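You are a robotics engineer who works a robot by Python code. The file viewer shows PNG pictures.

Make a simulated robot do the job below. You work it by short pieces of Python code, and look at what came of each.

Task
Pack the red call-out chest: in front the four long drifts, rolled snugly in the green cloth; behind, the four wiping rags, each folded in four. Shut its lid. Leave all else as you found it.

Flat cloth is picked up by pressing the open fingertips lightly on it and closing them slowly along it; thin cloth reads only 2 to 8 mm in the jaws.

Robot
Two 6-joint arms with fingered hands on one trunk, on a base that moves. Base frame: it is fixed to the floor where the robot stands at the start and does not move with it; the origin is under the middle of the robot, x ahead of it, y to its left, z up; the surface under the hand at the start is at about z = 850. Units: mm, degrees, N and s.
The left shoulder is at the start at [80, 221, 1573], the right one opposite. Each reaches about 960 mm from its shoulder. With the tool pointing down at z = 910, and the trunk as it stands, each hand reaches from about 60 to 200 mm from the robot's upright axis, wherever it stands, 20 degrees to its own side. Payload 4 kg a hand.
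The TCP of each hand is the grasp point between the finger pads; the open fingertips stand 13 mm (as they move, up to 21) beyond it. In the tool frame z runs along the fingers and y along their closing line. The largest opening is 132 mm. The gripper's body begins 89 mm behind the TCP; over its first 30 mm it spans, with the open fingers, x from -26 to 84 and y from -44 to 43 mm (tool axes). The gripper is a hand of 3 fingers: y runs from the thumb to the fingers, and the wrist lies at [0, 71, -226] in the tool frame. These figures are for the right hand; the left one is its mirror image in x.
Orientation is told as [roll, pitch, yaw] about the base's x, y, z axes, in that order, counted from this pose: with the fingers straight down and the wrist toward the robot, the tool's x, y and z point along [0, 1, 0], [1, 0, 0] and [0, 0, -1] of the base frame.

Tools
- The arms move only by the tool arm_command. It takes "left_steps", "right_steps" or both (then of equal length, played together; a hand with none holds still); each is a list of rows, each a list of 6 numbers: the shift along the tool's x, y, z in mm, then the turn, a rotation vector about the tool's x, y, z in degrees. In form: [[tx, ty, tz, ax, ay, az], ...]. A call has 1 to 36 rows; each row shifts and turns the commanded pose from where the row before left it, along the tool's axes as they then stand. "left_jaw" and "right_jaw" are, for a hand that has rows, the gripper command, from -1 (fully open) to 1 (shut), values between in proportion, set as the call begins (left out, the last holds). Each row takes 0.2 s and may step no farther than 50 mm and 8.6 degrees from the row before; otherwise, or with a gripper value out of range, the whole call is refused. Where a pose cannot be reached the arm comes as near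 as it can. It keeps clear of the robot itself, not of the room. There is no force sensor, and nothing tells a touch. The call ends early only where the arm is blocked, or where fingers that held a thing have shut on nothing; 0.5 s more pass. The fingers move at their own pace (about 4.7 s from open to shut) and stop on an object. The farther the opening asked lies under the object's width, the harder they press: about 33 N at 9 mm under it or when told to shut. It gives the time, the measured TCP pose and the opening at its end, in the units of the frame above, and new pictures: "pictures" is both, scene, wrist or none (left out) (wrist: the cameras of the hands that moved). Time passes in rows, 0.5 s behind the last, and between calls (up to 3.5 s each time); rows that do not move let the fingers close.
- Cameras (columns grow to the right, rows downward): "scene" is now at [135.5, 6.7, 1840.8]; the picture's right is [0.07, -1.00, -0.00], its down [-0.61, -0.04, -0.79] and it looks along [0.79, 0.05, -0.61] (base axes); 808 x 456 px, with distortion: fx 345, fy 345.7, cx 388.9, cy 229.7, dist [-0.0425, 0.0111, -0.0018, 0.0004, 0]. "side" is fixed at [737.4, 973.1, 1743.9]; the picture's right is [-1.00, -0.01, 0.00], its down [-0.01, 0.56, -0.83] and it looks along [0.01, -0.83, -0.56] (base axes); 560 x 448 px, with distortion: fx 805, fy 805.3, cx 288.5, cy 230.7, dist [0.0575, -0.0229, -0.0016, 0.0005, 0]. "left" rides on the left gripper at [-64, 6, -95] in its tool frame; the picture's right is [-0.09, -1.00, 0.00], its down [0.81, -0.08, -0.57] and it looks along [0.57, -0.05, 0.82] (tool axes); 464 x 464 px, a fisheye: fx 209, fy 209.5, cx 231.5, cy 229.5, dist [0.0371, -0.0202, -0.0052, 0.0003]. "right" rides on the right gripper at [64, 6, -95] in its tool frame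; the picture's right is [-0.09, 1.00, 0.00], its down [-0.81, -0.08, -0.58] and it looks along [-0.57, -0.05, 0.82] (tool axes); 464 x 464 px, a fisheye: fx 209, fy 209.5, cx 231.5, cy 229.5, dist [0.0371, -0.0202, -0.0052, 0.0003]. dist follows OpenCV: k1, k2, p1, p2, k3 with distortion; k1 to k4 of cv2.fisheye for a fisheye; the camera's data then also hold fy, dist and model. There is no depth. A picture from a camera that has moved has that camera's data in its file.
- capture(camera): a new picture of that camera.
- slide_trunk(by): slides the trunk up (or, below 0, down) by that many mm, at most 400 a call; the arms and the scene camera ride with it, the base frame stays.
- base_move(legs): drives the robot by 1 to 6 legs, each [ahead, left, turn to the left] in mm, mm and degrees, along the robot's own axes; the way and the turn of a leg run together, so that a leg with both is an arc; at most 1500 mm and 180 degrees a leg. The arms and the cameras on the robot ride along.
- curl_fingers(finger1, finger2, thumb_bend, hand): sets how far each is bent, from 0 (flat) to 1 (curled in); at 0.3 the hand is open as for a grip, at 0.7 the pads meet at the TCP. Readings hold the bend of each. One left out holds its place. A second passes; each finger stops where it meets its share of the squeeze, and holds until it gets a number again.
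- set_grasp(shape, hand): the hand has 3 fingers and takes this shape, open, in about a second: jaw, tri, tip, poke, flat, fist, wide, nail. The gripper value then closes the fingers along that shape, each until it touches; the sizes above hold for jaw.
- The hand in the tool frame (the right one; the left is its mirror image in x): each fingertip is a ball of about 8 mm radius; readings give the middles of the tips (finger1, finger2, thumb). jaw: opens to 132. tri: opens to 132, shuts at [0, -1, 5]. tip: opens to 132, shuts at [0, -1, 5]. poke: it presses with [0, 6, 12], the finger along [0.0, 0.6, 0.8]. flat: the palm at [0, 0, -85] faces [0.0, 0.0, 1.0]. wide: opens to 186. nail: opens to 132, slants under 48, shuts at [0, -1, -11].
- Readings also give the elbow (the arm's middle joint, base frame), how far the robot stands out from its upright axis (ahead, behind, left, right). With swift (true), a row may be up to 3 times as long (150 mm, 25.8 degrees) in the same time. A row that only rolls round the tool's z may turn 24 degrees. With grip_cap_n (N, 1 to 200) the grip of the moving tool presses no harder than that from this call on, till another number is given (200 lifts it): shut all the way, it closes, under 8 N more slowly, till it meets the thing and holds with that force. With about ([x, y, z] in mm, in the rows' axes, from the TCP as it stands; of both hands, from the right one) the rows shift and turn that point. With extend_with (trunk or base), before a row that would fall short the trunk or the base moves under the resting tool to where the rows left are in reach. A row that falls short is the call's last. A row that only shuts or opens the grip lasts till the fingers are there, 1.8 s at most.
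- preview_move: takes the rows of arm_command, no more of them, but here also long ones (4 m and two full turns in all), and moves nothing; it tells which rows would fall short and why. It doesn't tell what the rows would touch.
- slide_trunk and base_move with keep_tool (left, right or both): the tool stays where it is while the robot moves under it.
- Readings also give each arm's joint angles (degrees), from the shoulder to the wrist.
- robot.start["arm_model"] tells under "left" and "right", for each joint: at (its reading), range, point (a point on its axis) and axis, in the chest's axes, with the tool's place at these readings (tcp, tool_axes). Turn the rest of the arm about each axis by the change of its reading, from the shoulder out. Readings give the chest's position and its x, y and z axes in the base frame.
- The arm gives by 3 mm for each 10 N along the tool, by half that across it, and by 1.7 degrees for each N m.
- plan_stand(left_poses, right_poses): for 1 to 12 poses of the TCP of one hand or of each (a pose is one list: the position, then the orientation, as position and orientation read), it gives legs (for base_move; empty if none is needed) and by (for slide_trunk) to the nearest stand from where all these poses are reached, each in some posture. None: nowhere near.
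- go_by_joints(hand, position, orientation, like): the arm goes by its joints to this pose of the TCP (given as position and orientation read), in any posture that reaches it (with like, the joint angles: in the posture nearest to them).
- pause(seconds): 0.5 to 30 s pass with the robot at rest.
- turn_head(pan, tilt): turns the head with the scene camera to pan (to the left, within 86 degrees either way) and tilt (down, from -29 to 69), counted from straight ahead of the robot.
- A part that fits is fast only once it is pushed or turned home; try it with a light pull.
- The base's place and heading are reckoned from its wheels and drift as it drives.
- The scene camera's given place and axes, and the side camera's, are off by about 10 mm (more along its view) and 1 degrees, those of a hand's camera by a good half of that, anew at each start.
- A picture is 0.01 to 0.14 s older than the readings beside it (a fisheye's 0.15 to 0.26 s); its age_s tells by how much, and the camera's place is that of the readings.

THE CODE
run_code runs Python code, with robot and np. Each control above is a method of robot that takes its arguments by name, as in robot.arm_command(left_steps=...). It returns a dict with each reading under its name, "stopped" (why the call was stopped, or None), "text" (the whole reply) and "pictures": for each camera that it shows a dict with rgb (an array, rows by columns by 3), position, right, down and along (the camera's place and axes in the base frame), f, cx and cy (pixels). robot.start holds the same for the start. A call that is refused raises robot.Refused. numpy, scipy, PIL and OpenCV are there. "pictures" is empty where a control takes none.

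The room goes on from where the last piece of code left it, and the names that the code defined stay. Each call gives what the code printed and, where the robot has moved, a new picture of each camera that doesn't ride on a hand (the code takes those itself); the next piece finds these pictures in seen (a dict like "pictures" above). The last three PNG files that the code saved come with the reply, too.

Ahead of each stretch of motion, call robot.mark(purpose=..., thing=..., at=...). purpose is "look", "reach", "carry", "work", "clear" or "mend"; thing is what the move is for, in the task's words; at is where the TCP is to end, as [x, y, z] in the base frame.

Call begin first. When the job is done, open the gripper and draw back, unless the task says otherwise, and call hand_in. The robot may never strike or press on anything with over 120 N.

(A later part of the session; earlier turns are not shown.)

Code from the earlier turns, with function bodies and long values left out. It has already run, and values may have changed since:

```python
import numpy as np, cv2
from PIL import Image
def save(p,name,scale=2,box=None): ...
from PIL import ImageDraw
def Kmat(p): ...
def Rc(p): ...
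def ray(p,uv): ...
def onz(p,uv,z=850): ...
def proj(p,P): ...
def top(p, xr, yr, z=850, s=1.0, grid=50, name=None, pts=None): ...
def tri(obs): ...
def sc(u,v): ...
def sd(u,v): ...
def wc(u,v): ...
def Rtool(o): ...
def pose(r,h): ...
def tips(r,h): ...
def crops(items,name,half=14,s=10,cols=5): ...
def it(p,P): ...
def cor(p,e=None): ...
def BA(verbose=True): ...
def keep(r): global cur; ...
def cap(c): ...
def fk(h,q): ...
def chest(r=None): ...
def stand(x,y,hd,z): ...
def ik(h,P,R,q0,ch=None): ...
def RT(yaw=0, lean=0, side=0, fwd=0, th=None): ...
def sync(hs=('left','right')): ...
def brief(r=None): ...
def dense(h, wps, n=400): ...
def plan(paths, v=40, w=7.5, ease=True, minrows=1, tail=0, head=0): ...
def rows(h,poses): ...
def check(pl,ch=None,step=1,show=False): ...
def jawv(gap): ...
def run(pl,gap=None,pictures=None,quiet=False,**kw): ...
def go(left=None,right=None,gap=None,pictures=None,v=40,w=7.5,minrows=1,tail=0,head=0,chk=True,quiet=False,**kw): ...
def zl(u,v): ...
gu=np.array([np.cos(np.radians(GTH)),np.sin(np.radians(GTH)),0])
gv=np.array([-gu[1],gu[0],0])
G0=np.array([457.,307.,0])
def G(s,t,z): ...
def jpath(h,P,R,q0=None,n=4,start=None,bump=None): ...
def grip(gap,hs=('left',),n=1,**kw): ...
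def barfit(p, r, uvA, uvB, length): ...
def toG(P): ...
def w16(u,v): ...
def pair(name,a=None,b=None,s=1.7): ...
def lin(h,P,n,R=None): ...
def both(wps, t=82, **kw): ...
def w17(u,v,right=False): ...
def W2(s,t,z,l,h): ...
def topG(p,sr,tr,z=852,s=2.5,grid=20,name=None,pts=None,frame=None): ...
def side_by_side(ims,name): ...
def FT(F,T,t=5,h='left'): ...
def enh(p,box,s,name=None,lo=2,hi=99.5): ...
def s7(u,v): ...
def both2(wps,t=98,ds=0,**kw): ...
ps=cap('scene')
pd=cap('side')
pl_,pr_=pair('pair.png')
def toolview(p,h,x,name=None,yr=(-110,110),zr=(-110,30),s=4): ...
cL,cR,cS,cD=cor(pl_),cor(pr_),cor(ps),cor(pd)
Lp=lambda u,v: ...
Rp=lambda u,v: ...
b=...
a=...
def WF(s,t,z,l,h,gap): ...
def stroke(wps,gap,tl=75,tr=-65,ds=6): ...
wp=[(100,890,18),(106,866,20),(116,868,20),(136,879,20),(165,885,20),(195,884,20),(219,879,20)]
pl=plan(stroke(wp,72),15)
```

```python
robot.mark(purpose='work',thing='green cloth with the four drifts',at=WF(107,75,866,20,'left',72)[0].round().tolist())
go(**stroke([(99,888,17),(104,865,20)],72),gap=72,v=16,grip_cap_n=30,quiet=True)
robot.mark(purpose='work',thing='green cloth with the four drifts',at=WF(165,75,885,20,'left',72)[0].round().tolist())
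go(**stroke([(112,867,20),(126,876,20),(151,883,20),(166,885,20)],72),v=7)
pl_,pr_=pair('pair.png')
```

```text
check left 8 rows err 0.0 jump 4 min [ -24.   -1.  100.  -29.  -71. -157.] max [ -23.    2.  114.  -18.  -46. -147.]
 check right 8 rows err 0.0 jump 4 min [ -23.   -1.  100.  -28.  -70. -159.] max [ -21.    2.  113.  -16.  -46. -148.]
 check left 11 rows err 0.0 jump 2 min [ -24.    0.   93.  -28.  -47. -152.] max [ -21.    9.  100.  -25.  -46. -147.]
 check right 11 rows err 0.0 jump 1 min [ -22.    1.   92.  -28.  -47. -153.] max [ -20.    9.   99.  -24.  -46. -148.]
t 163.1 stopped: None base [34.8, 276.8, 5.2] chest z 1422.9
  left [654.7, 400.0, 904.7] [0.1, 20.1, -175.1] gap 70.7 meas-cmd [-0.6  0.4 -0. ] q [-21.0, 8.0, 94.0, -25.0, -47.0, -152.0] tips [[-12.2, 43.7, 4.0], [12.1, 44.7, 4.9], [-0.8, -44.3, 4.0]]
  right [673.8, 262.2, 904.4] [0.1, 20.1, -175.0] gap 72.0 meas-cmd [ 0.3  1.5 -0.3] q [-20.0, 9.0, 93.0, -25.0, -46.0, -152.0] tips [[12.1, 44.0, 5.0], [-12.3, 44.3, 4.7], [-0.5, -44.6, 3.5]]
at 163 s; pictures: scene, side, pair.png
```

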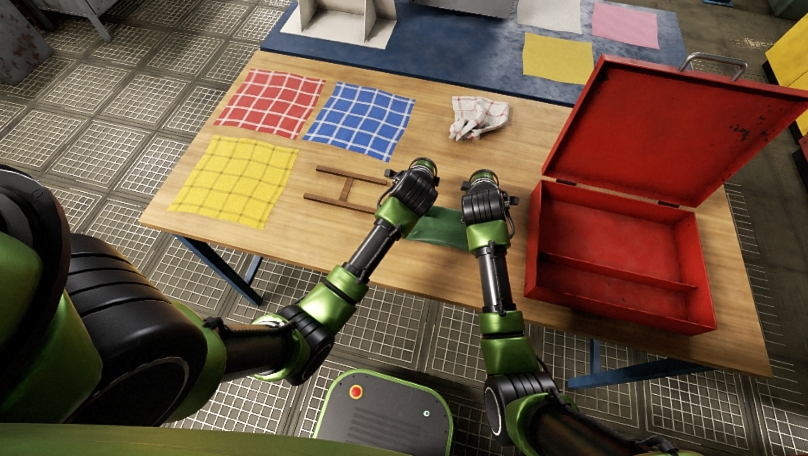

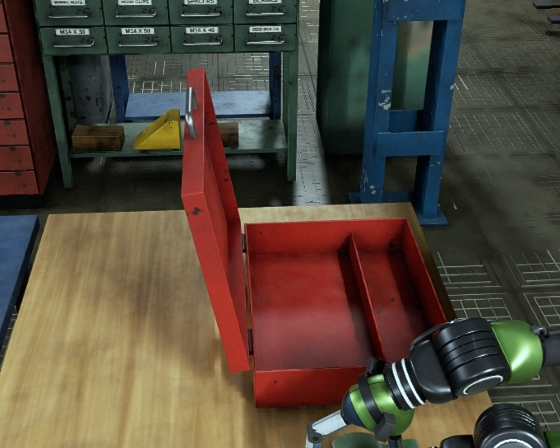

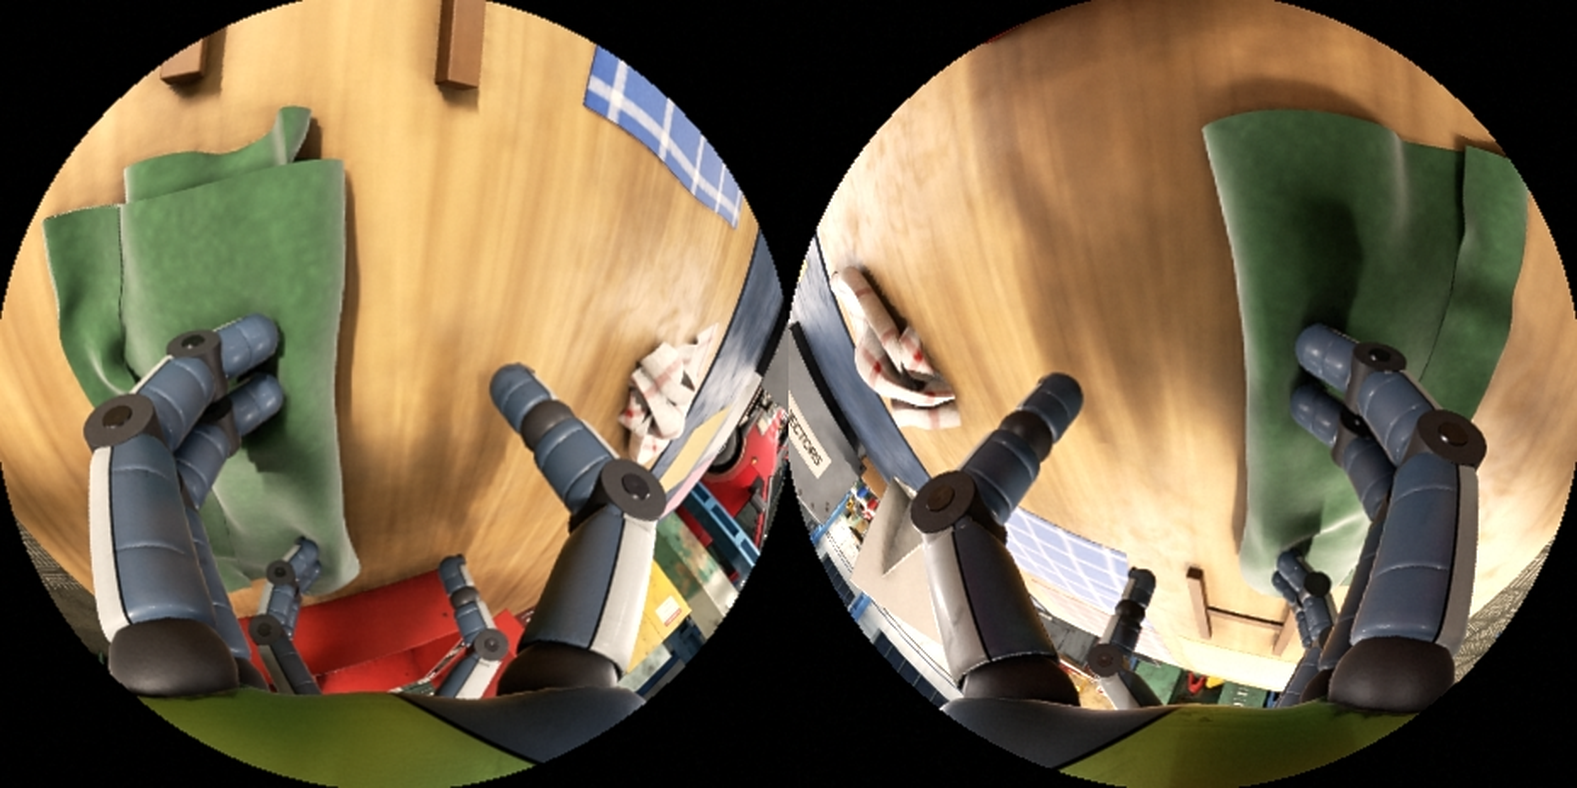

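```python
cL,cR=cor(pl_),cor(pr_)
def mz(c,u,v,r=False,zs=(853,865,877,889)): return [toG(onz(c,w17(u,v,r),z))[0].round(0)[:2].tolist() for z in zs]
for n,a in [('tail L',(44,218)),('hem',(121,205)),('inner rear',(125,168)),('inner bump',(283,108)),('inner front',(310,110)),('outer front',(342,160)),('front mid',(345,300)),('front mid2',(340,430))]:
    print(n,mz(cL,*a))
for n,a in [('outer front',(1203,128)),('top',(1290,108)),('rear',(1398,135)),('hem',(1466,147)),('front mid',(1243,330))]:
    print(n,mz(cR,*a,True))
print(toG(tri([(cL,w17(358,572)),(cR,w17(1203,128,True))])[0]))
save(pl_,'L.png',4,(10,40,240,360)); save(pr_,'R.png',4,(230,40,460,360))
```

```text
tail L [[79.0, 136.0], [87.0, 136.0], [95.0, 136.0], [103.0, 137.0]]
hem [[116.0, 132.0], [120.0, 133.0], [125.0, 133.0], [130.0, 134.0]]
inner rear [[118.0, 146.0], [123.0, 145.0], [127.0, 145.0], [131.0, 144.0]]
inner bump [[176.0, 161.0], [176.0, 159.0], [175.0, 157.0], [174.0, 155.0]]
inner front [[186.0, 160.0], [184.0, 159.0], [183.0, 157.0], [181.0, 155.0]]
outer front [[199.0, 141.0], [196.0, 141.0], [194.0, 141.0], [191.0, 141.0]]
front mid [[203.0, 84.0], [200.0, 89.0], [197.0, 94.0], [194.0, 98.0]]
front mid2 [[201.0, 11.0], [198.0, 22.0], [195.0, 33.0], [193.0, 45.0]]
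outer front [[215.0, -144.0], [212.0, -143.0], [208.0, -141.0], [205.0, -140.0]]
top [[183.0, -150.0], [182.0, -148.0], [182.0, -146.0], [181.0, -145.0]]
rear [[145.0, -143.0], [148.0, -142.0], [150.0, -141.0], [153.0, -139.0]]
hem [[119.0, -144.0], [124.0, -143.0], [129.0, -142.0], [133.0, -140.0]]
front mid [[203.0, -61.0], [201.0, -67.0], [198.0, -73.0], [196.0, -78.0]]
[ 211.42494837 -143.00656038  863.67321415]
at 163 s; pictures: L.png, R.png
```

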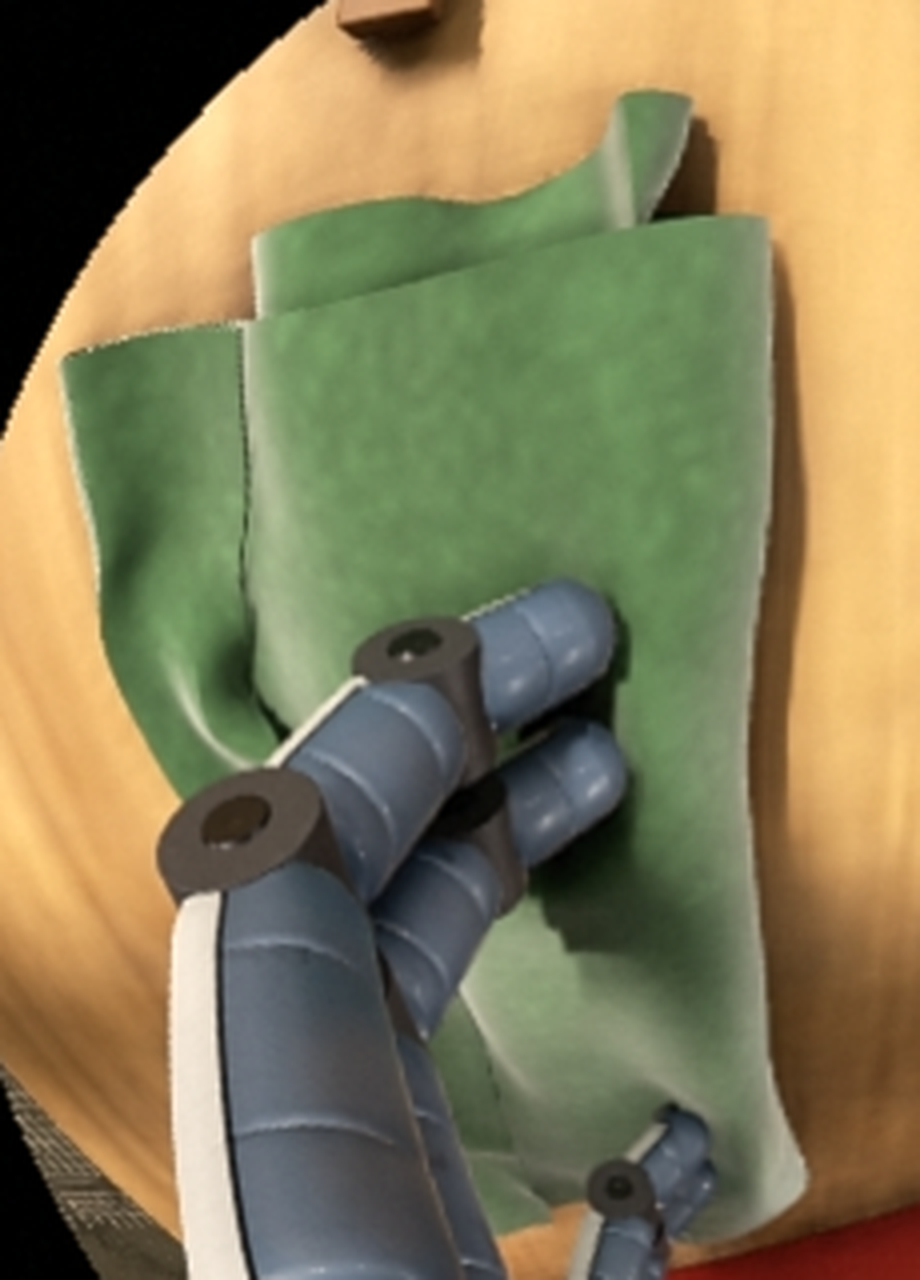

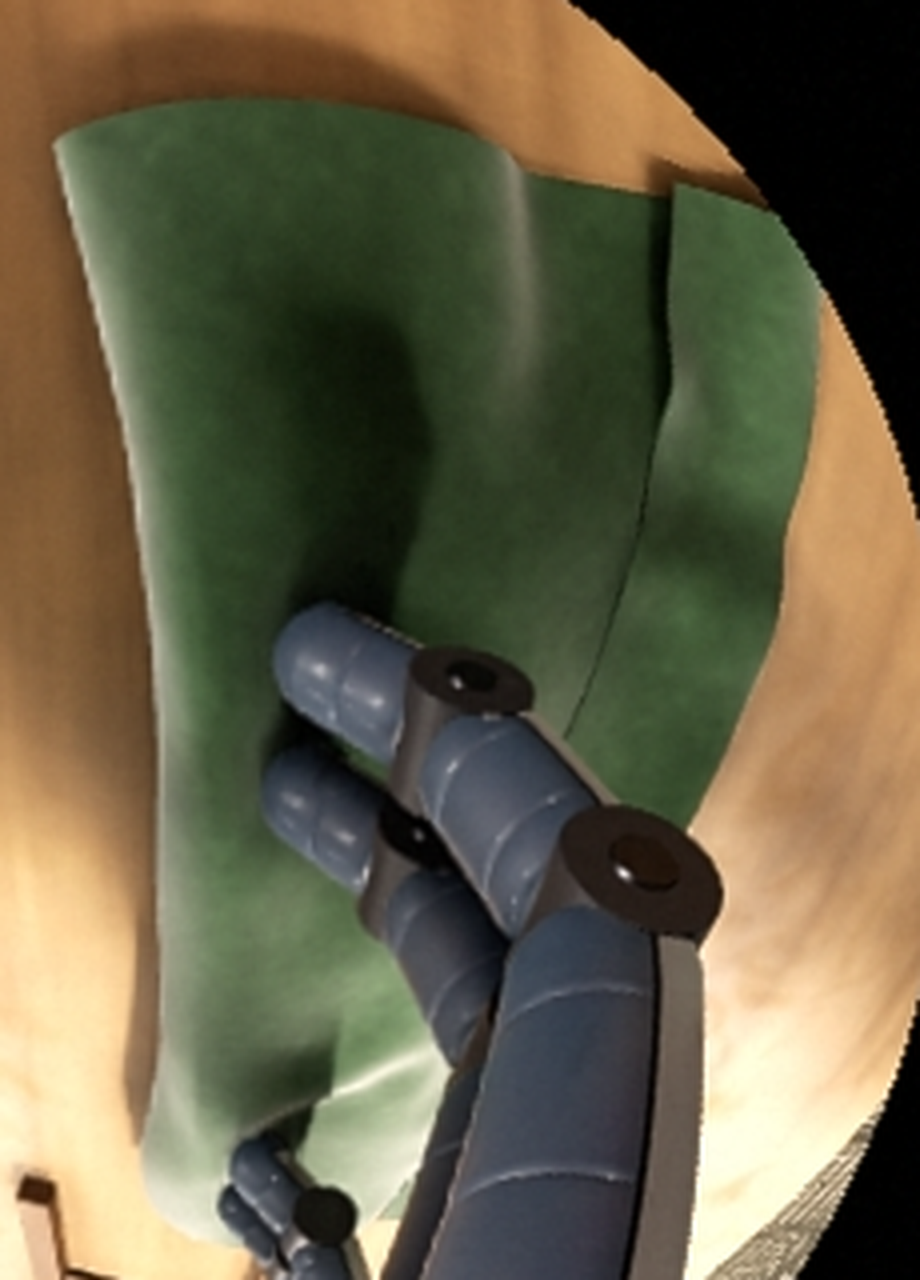

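```python
robot.mark(purpose='mend',thing='green cloth with the four drifts',at=WF(98,75,859,20,'left',72)[0].round().tolist())
go(**stroke([(160,881,20),(140,879,20),(122,874,20),(108,864,20),(102,859,20),(97,858.5,20)],72),v=9)
pl_,pr_=pair('pair.png')
```

```text
check left 10 rows err 0.0 jump 1 min [ -24.   -1.   93.  -30.  -47. -151.] max [ -21.    8.  100.  -25.  -46. -146.]
 check right 10 rows err 0.0 jump 1 min [ -23.   -1.   93.  -29.  -47. -152.] max [ -20.    9.  100.  -24.  -45. -147.]
t 165.7 stopped: None base [34.8, 276.8, 5.2] chest z 1423.0
  left [586.7, 393.6, 879.0] [0.1, 20.1, -175.1] gap 70.1 meas-cmd [ 0.1 -0.   0.8] q [-24.0, -2.0, 101.0, -30.0, -46.0, -146.0] tips [[-12.2, 43.7, 4.0], [11.5, 42.4, 4.9], [-0.8, -44.3, 4.0]]
  right [605.6, 256.5, 879.2] [0.1, 20.1, -175.0] gap 69.9 meas-cmd [0.8 1.8 1. ] q [-24.0, -1.0, 101.0, -29.0, -46.0, -146.0] tips [[11.2, 41.6, 5.1], [-11.7, 41.7, 5.0], [-0.5, -44.6, 3.5]]
at 166 s; pictures: scene, side, pair.png
```

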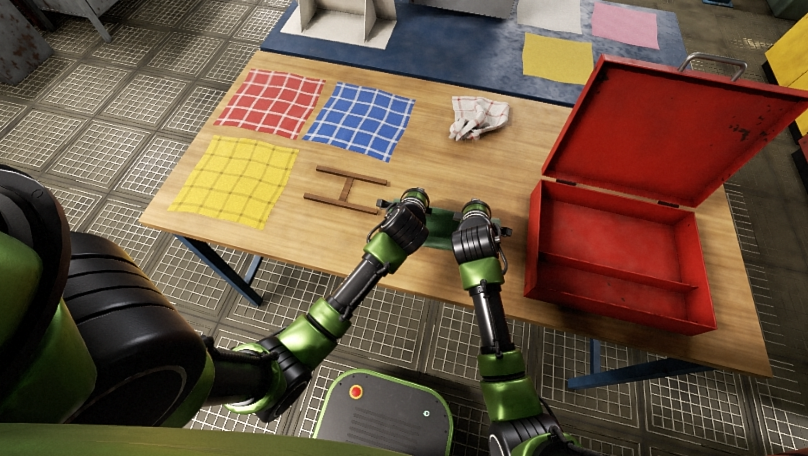

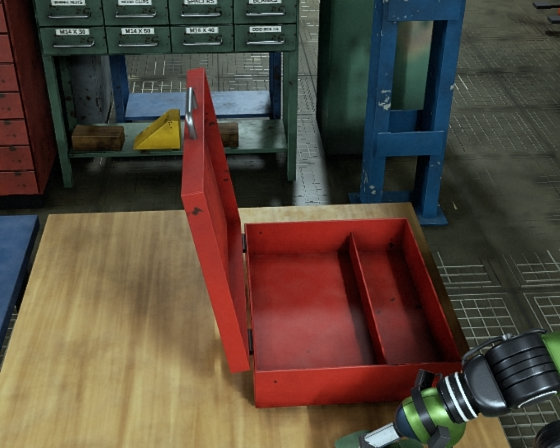

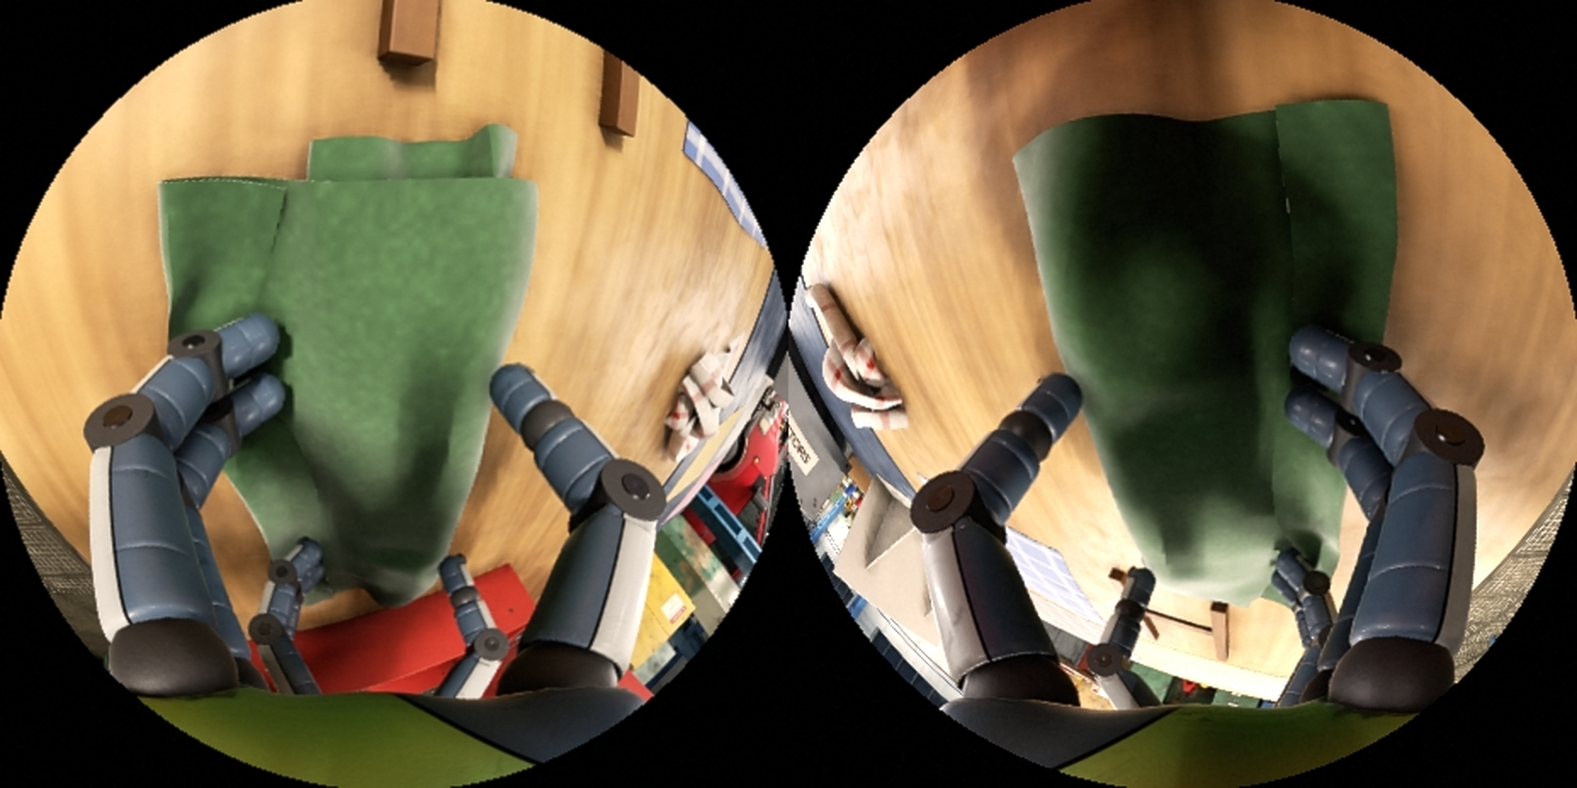

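```python
cL,cR=cor(pl_),cor(pr_)
for n,a in [('tail L',(160,182)),('hem',(287,188)),('inner rear',(310,141)),('inner crease',(395,141)),('inner bump',(480,128)),('inner front',(516,133)),('outer front',(537,185)),('front mid',(520,310)),('front mid2',(480,450))]:
    print(n,mz(cL,*a))
for n,a in [('outer front',(1013,158)),('top',(1110,114)),('rear',(1190,122)),('hem',(1276,106)),('tail',(1388,104)),('front mid',(1043,310)),('front mid2',(1105,470))]:
    print(n,mz(cR,*a,True))
side_by_side([enh(pl_,(85,60,330,370),3.0),enh(pr_,(120,45,370,370),3.0)],'a.png')
```

```text
tail L [[70.0, 138.0], [74.0, 138.0], [77.0, 138.0], [80.0, 138.0]]
hem [[109.0, 132.0], [108.0, 133.0], [107.0, 133.0], [106.0, 134.0]]
inner rear [[115.0, 146.0], [113.0, 145.0], [112.0, 145.0], [110.0, 144.0]]
inner crease [[141.0, 148.0], [137.0, 147.0], [132.0, 146.0], [128.0, 145.0]]
inner bump [[171.0, 158.0], [163.0, 156.0], [156.0, 154.0], [148.0, 152.0]]
inner front [[186.0, 159.0], [177.0, 157.0], [168.0, 155.0], [159.0, 153.0]]
outer front [[200.0, 142.0], [190.0, 141.0], [179.0, 141.0], [168.0, 141.0]]
front mid [[206.0, 87.0], [195.0, 93.0], [184.0, 98.0], [172.0, 104.0]]
front mid2 [[208.0, 1.0], [196.0, 16.0], [185.0, 30.0], [174.0, 45.0]]
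outer front [[217.0, -145.0], [205.0, -143.0], [193.0, -141.0], [181.0, -140.0]]
top [[170.0, -151.0], [163.0, -148.0], [157.0, -146.0], [150.0, -143.0]]
rear [[143.0, -143.0], [139.0, -142.0], [135.0, -140.0], [131.0, -138.0]]
hem [[117.0, -147.0], [116.0, -145.0], [115.0, -142.0], [114.0, -140.0]]
tail [[85.0, -149.0], [87.0, -147.0], [89.0, -145.0], [92.0, -142.0]]
front mid [[219.0, -77.0], [207.0, -82.0], [195.0, -88.0], [183.0, -93.0]]
front mid2 [[211.0, 24.0], [200.0, 8.0], [188.0, -9.0], [177.0, -25.0]]
at 166 s; pictures: a.png
```

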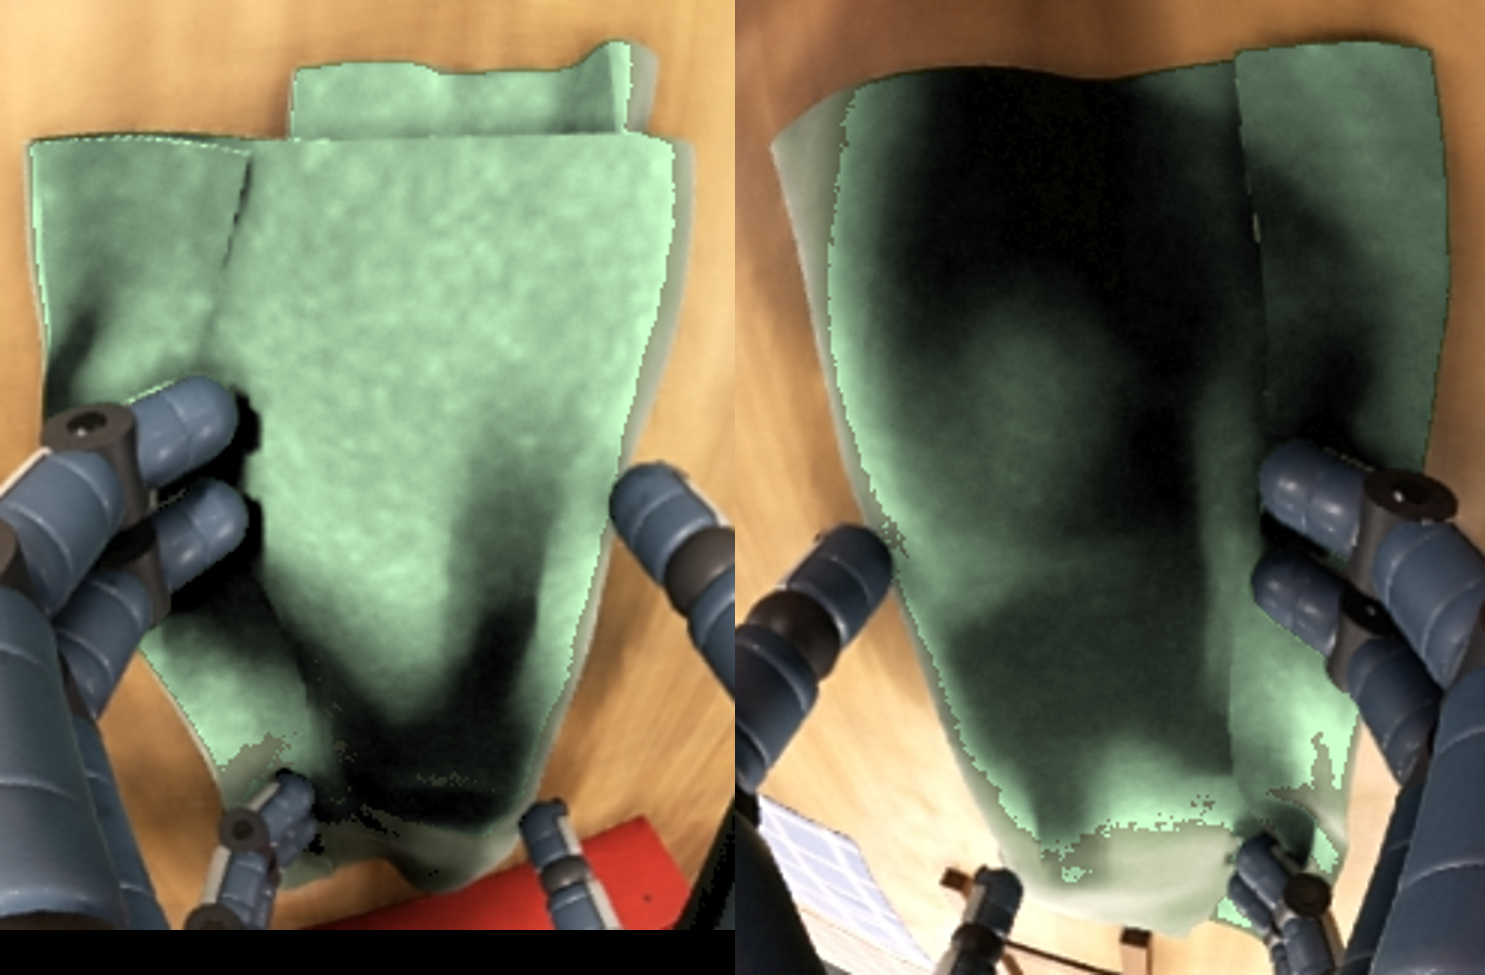

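```python
robot.mark(purpose='mend',thing='green cloth with the four drifts',at=WF(57,75,858.5,24,'left',72)[0].round().tolist())
go(**stroke([(57,858.5,24)],72),v=8)
pl_,pr_=pair('pair.png')
```

```text
check left 7 rows err 0.0 jump 1 min [ -28.   -9.  101.  -38.  -46. -145.] max [ -25.   -2.  107.  -30.  -44. -138.]
 check right 7 rows err 0.0 jump 1 min [ -27.   -8.  100.  -37.  -45. -146.] max [ -23.   -1.  106.  -29.  -43. -139.]
t 167.8 stopped: None base [34.8, 276.8, 5.1] chest z 1423.0
  left [545.0, 390.4, 881.4] [0.0, 23.8, -175.1] gap 70.7 meas-cmd [-0.3  0.4  0.4] q [-28.0, -9.0, 108.0, -38.0, -44.0, -138.0] tips [[-12.2, 43.7, 4.0], [11.4, 44.2, 4.8], [-0.8, -44.3, 4.0]]
  right [563.9, 253.0, 882.6] [0.0, 23.9, -175.0] gap 72.0 meas-cmd [0.5 1.9 1.6] q [-27.0, -8.0, 107.0, -37.0, -44.0, -139.0] tips [[12.0, 43.6, 5.5], [-11.7, 43.9, 6.3], [-0.5, -44.6, 3.5]]
at 168 s; pictures: scene, side, pair.png
```

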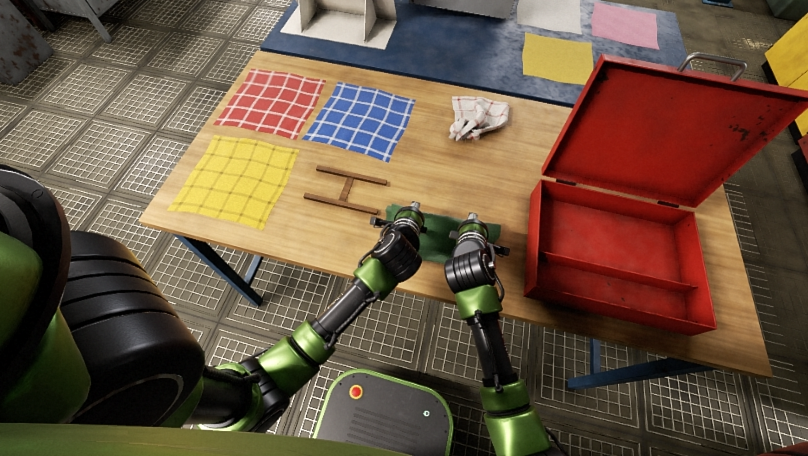

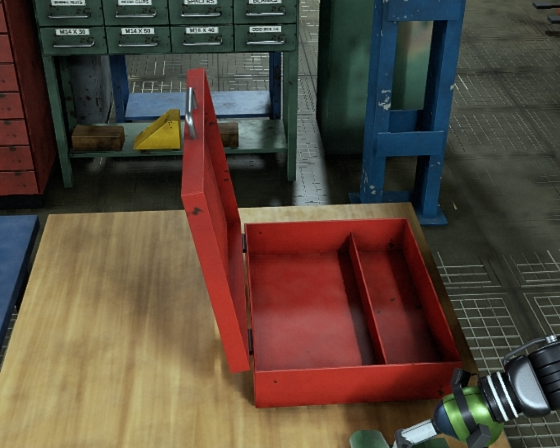

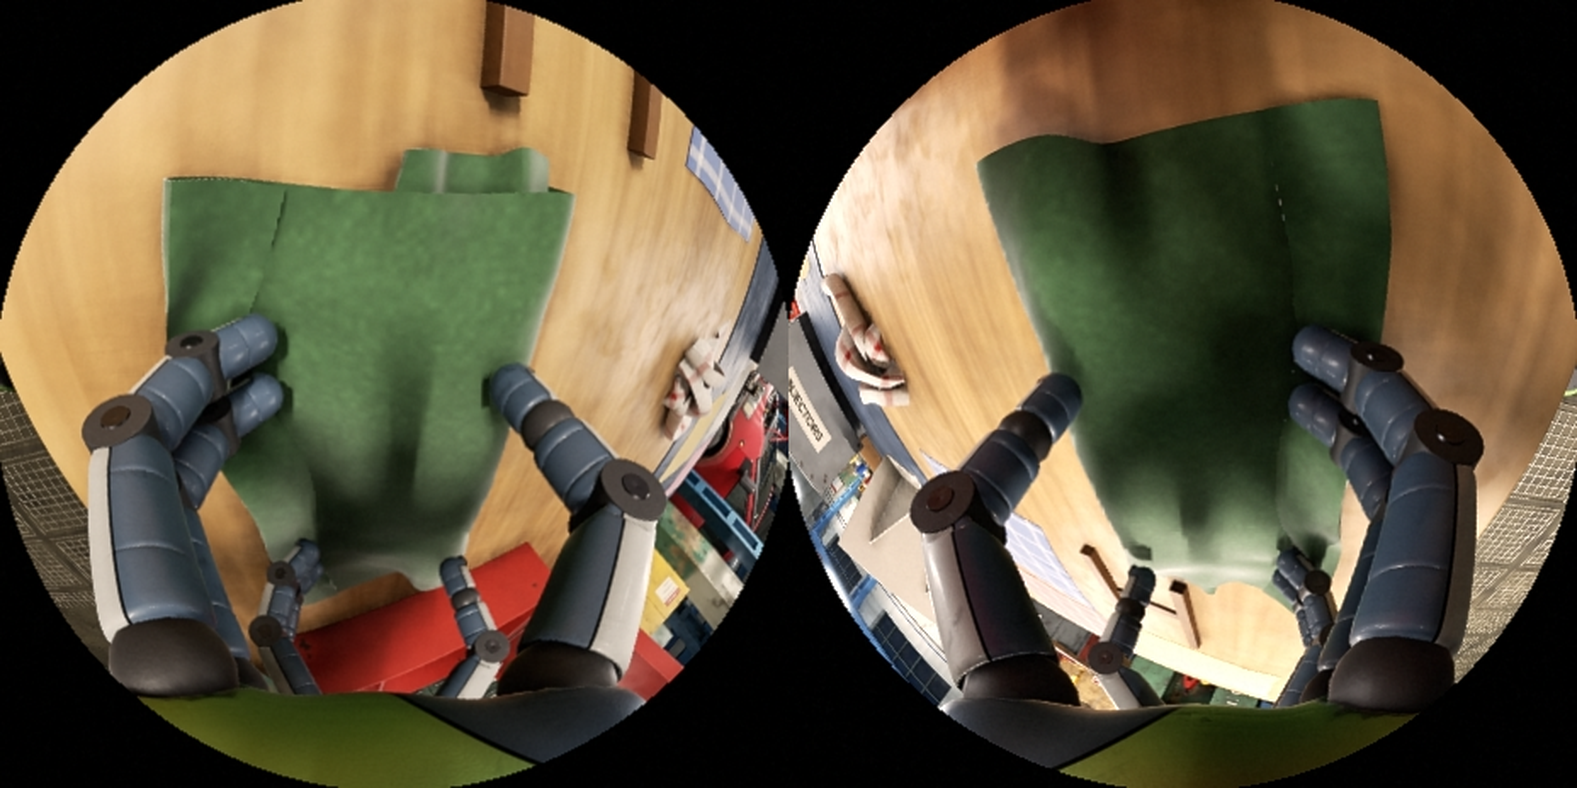

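```python
cL,cR=cor(pl_),cor(pr_)
for n,a in [('tail L',(165,180)),('hem',(287,190)),('inner rear',(405,152)),('inner crease',(445,152)),('inner bump',(520,149)),('inner front',(548,160)),('outer front',(573,197)),('front mid',(542,320)),('front mid2',(490,470)),('dark1',(400,400)),('dark2',(440,400))]:
    print(n,mz(cL,*a))
for n,a in [('outer front',(979,162)),('top',(1050,135)),('rear',(1110,143)),('hem',(1272,108)),('tail',(1377,101)),('front mid',(1030,320)),('front mid2',(1092,480))]:
    print(n,mz(cR,*a,True))
side_by_side([enh(pl_,(85,60,350,370),2.9),enh(pr_,(100,45,370,370),2.9)],'a.png')
# dense stereo of the top surface from the two hand cameras
def gray(p):
    g=p['rgb'].astype(np.float32)[...,1]; return g/(cv2.GaussianBlur(g,(0,0),5)+3)-1
gL,gR=gray(pl_),gray(pr_)
S=np.arange(60,200,1.); T=np.arange(-45,55,1.); SS,TT=np.meshgrid(S,T,indexing='ij')
sc=[]
for z in np.arange(852,895,1.):
    P=G0+SS.reshape(-1,1)*gu+TT.reshape(-1,1)*gv+[0,0,z]
    A=[cv2.remap(g,*[proj(c,P)[:,i].reshape(SS.shape).astype(np.float32) for i in(0,1)],cv2.INTER_CUBIC) for g,c in((gL,cL),(gR,cR))]
    f=lambda a:np.convolve(a.mean(1),np.ones(7)/7,'same')
    sc.append(f(A[0]*A[1])/np.sqrt(f(A[0]**2)*f(A[1]**2)))
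sc=np.array(sc)
for i in range(5,135,5): print(S[i],852+sc[:,i].argmax(),sc[:,i].max().round(2),end=' | ')
```

```text
tail L [[32.0, 138.0], [34.0, 138.0], [37.0, 138.0], [39.0, 139.0]]
hem [[68.0, 132.0], [67.0, 132.0], [65.0, 133.0], [63.0, 134.0]]
inner rear [[106.0, 145.0], [100.0, 145.0], [95.0, 144.0], [89.0, 143.0]]
inner crease [[121.0, 147.0], [113.0, 146.0], [106.0, 146.0], [99.0, 145.0]]
inner bump [[154.0, 155.0], [143.0, 153.0], [132.0, 152.0], [122.0, 150.0]]
inner front [[170.0, 154.0], [158.0, 152.0], [145.0, 151.0], [133.0, 149.0]]
outer front [[191.0, 141.0], [176.0, 141.0], [162.0, 141.0], [147.0, 141.0]]
front mid [[191.0, 78.0], [176.0, 84.0], [162.0, 91.0], [147.0, 97.0]]
front mid2 [[191.0, -32.0], [176.0, -14.0], [162.0, 4.0], [147.0, 22.0]]
dark1 [[115.0, 44.0], [108.0, 54.0], [102.0, 64.0], [95.0, 74.0]]
dark2 [[137.0, 39.0], [128.0, 50.0], [119.0, 60.0], [110.0, 71.0]]
outer front [[212.0, -151.0], [195.0, -149.0], [179.0, -146.0], [163.0, -144.0]]
top [[163.0, -151.0], [152.0, -148.0], [141.0, -146.0], [130.0, -143.0]]
rear [[135.0, -141.0], [127.0, -140.0], [119.0, -138.0], [111.0, -137.0]]
hem [[79.0, -146.0], [77.0, -144.0], [75.0, -142.0], [72.0, -140.0]]
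tail [[48.0, -150.0], [50.0, -147.0], [51.0, -145.0], [52.0, -143.0]]
front mid [[201.0, -66.0], [186.0, -73.0], [171.0, -79.0], [156.0, -86.0]]
front mid2 [[195.0, 53.0], [181.0, 33.0], [166.0, 14.0], [152.0, -5.0]]
65.0 854 0.61 | 70.0 863 0.74 | 75.0 861 0.93 | 80.0 859 0.89 | 85.0 860 0.86 | 90.0 859 0.83 | 95.0 870 0.81 | 100.0 860 0.82 | 105.0 871 0.92 | 110.0 873 0.96 | 115.0 872 0.9 | 120.0 875 0.82 | 125.0 877 0.86 | 130.0 878 0.83 | 135.0 880 0.75 | 140.0 885 0.84 | 145.0 886 0.93 | 150.0 884 0.89 | 155.0 881 0.85 | 160.0 876 0.83 | 165.0 872 0.83 | 170.0 868 0.79 | 175.0 865 0.68 | 180.0 859 0.62 | 185.0 856 0.6 | 190.0 852 0.58 |
at 168 s; pictures: a.png
```

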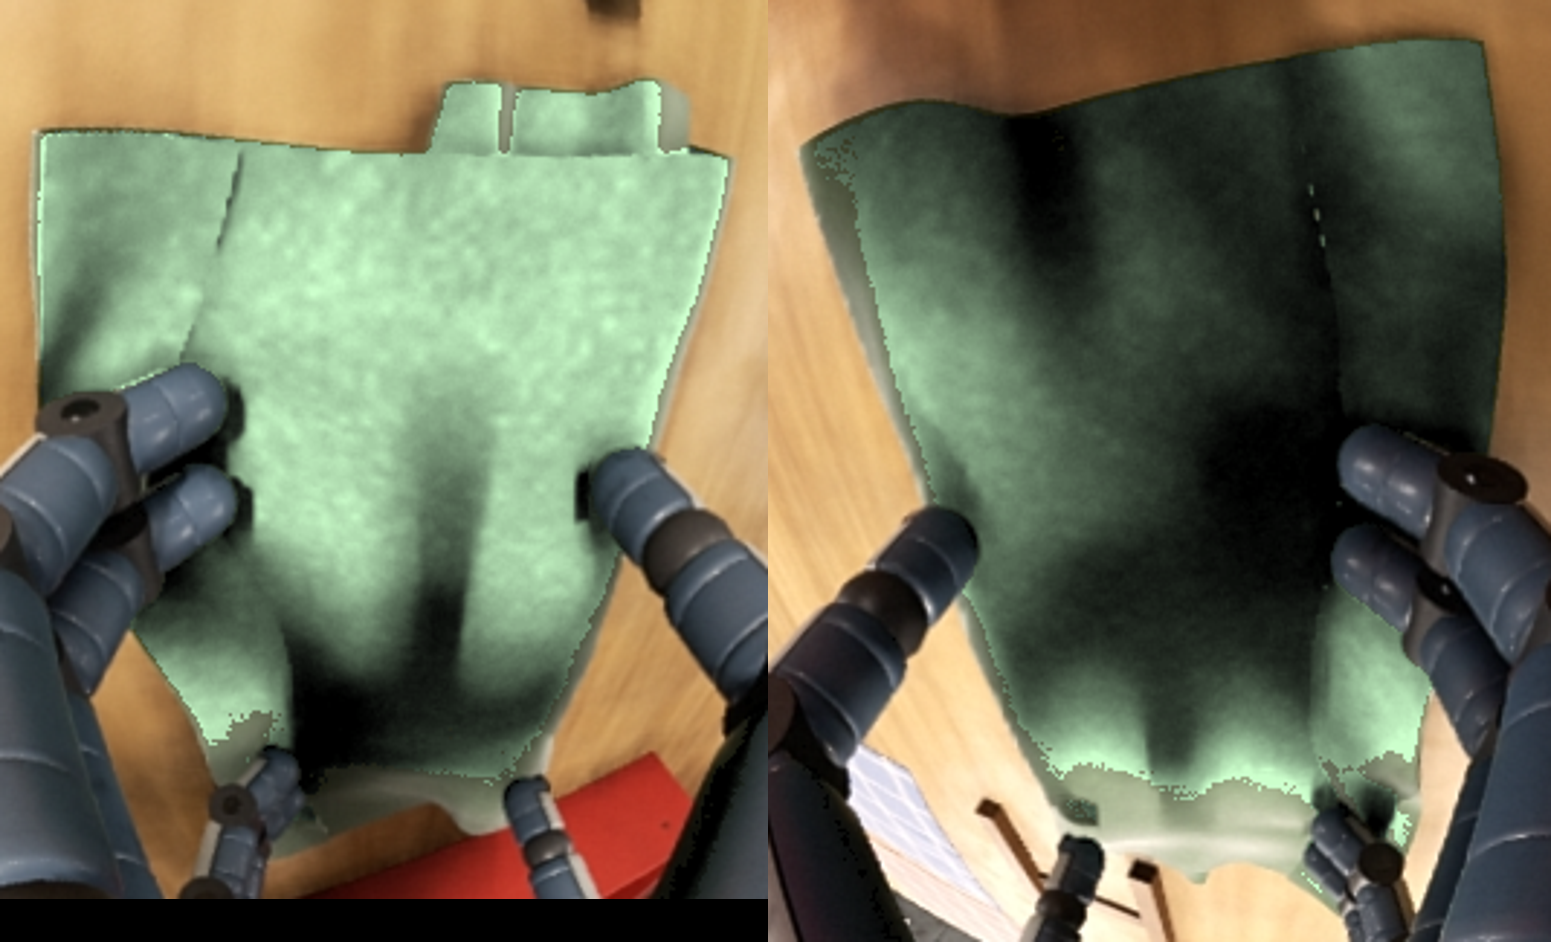

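```python
def B(s,z,l=0,tl=75,tr=-65,ds=11): return (W2(s,tl,z,l,'left'),W2(s+ds,tr,z,l-0.2,'right'))
def gob(ws,**kw):
    return go(left=[w[0] for w in ws],right=[w[1] for w in ws],**kw)
robot.mark(purpose='reach',thing='green cloth with the four drifts',at=G(134,75,862).round().tolist())
gob([B(100,898,20),B(128,903,5),B(134,888,0),B(134,862,0)],gap=67,v=14,grip_cap_n=200)
pl_,pr_=pair('pair0.png')
robot.mark(purpose='work',thing='green cloth with the four drifts',at=G(134,75,862).round().tolist())
grip(15,('left','right'),n=8)
pl_,pr_=pair('pair.png')
```

```text
check left 8 rows err 0.0 jump 7 min [ -28.   -8.   92.  -35.  -67. -158.] max [ -20.   10.  109.  -14.  -46. -141.]
 check right 8 rows err 0.0 jump 7 min [ -26.   -7.   90.  -34.  -67. -159.] max [ -19.   11.  107.  -13.  -45. -142.]
t 170.0 stopped: None base [34.9, 276.8, 5.2] chest z 1423.1
  left [584.3, 393.9, 864.5] [0.0, 0.2, -174.9] gap 67.1 meas-cmd [0.3 0.5 2.5] q [-21.0, 8.0, 93.0, -15.0, -64.0, -158.0] tips [[-12.0, 40.6, 4.9], [12.5, 40.9, 4.6], [-0.1, -43.2, 3.0]]
  right [608.3, 256.2, 864.5] [-0.2, 0.1, -175.1] gap 66.6 meas-cmd [1.2 1.3 2.5] q [-20.0, 10.0, 92.0, -14.0, -64.0, -158.0] tips [[12.6, 40.6, 4.9], [-11.6, 41.3, 5.2], [-0.3, -43.5, 4.1]]
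t 173.1 stopped: None base [34.8, 276.8, 5.2] chest z 1423.1
  left [584.4, 393.8, 870.5] [0.0, 0.6, -174.8] gap 25.6 meas-cmd [0.4 0.4 8.5] q [-21.0, 9.0, 94.0, -15.0, -64.0, -158.0] tips [[-12.6, 17.2, 3.7], [11.7, 16.3, 3.8], [-0.3, -15.2, -0.7]]
  right [609.0, 256.4, 871.3] [-0.1, 0.7, -174.9] gap 29.0 meas-cmd [1.9 1.5 9.3] q [-19.0, 10.0, 92.0, -14.0, -64.0, -159.0] tips [[12.2, 17.1, 3.4], [-12.4, 19.1, 4.5], [-0.2, -15.7, -0.3]]
at 173 s; pictures: scene, side, pair0.png, pair.png
```

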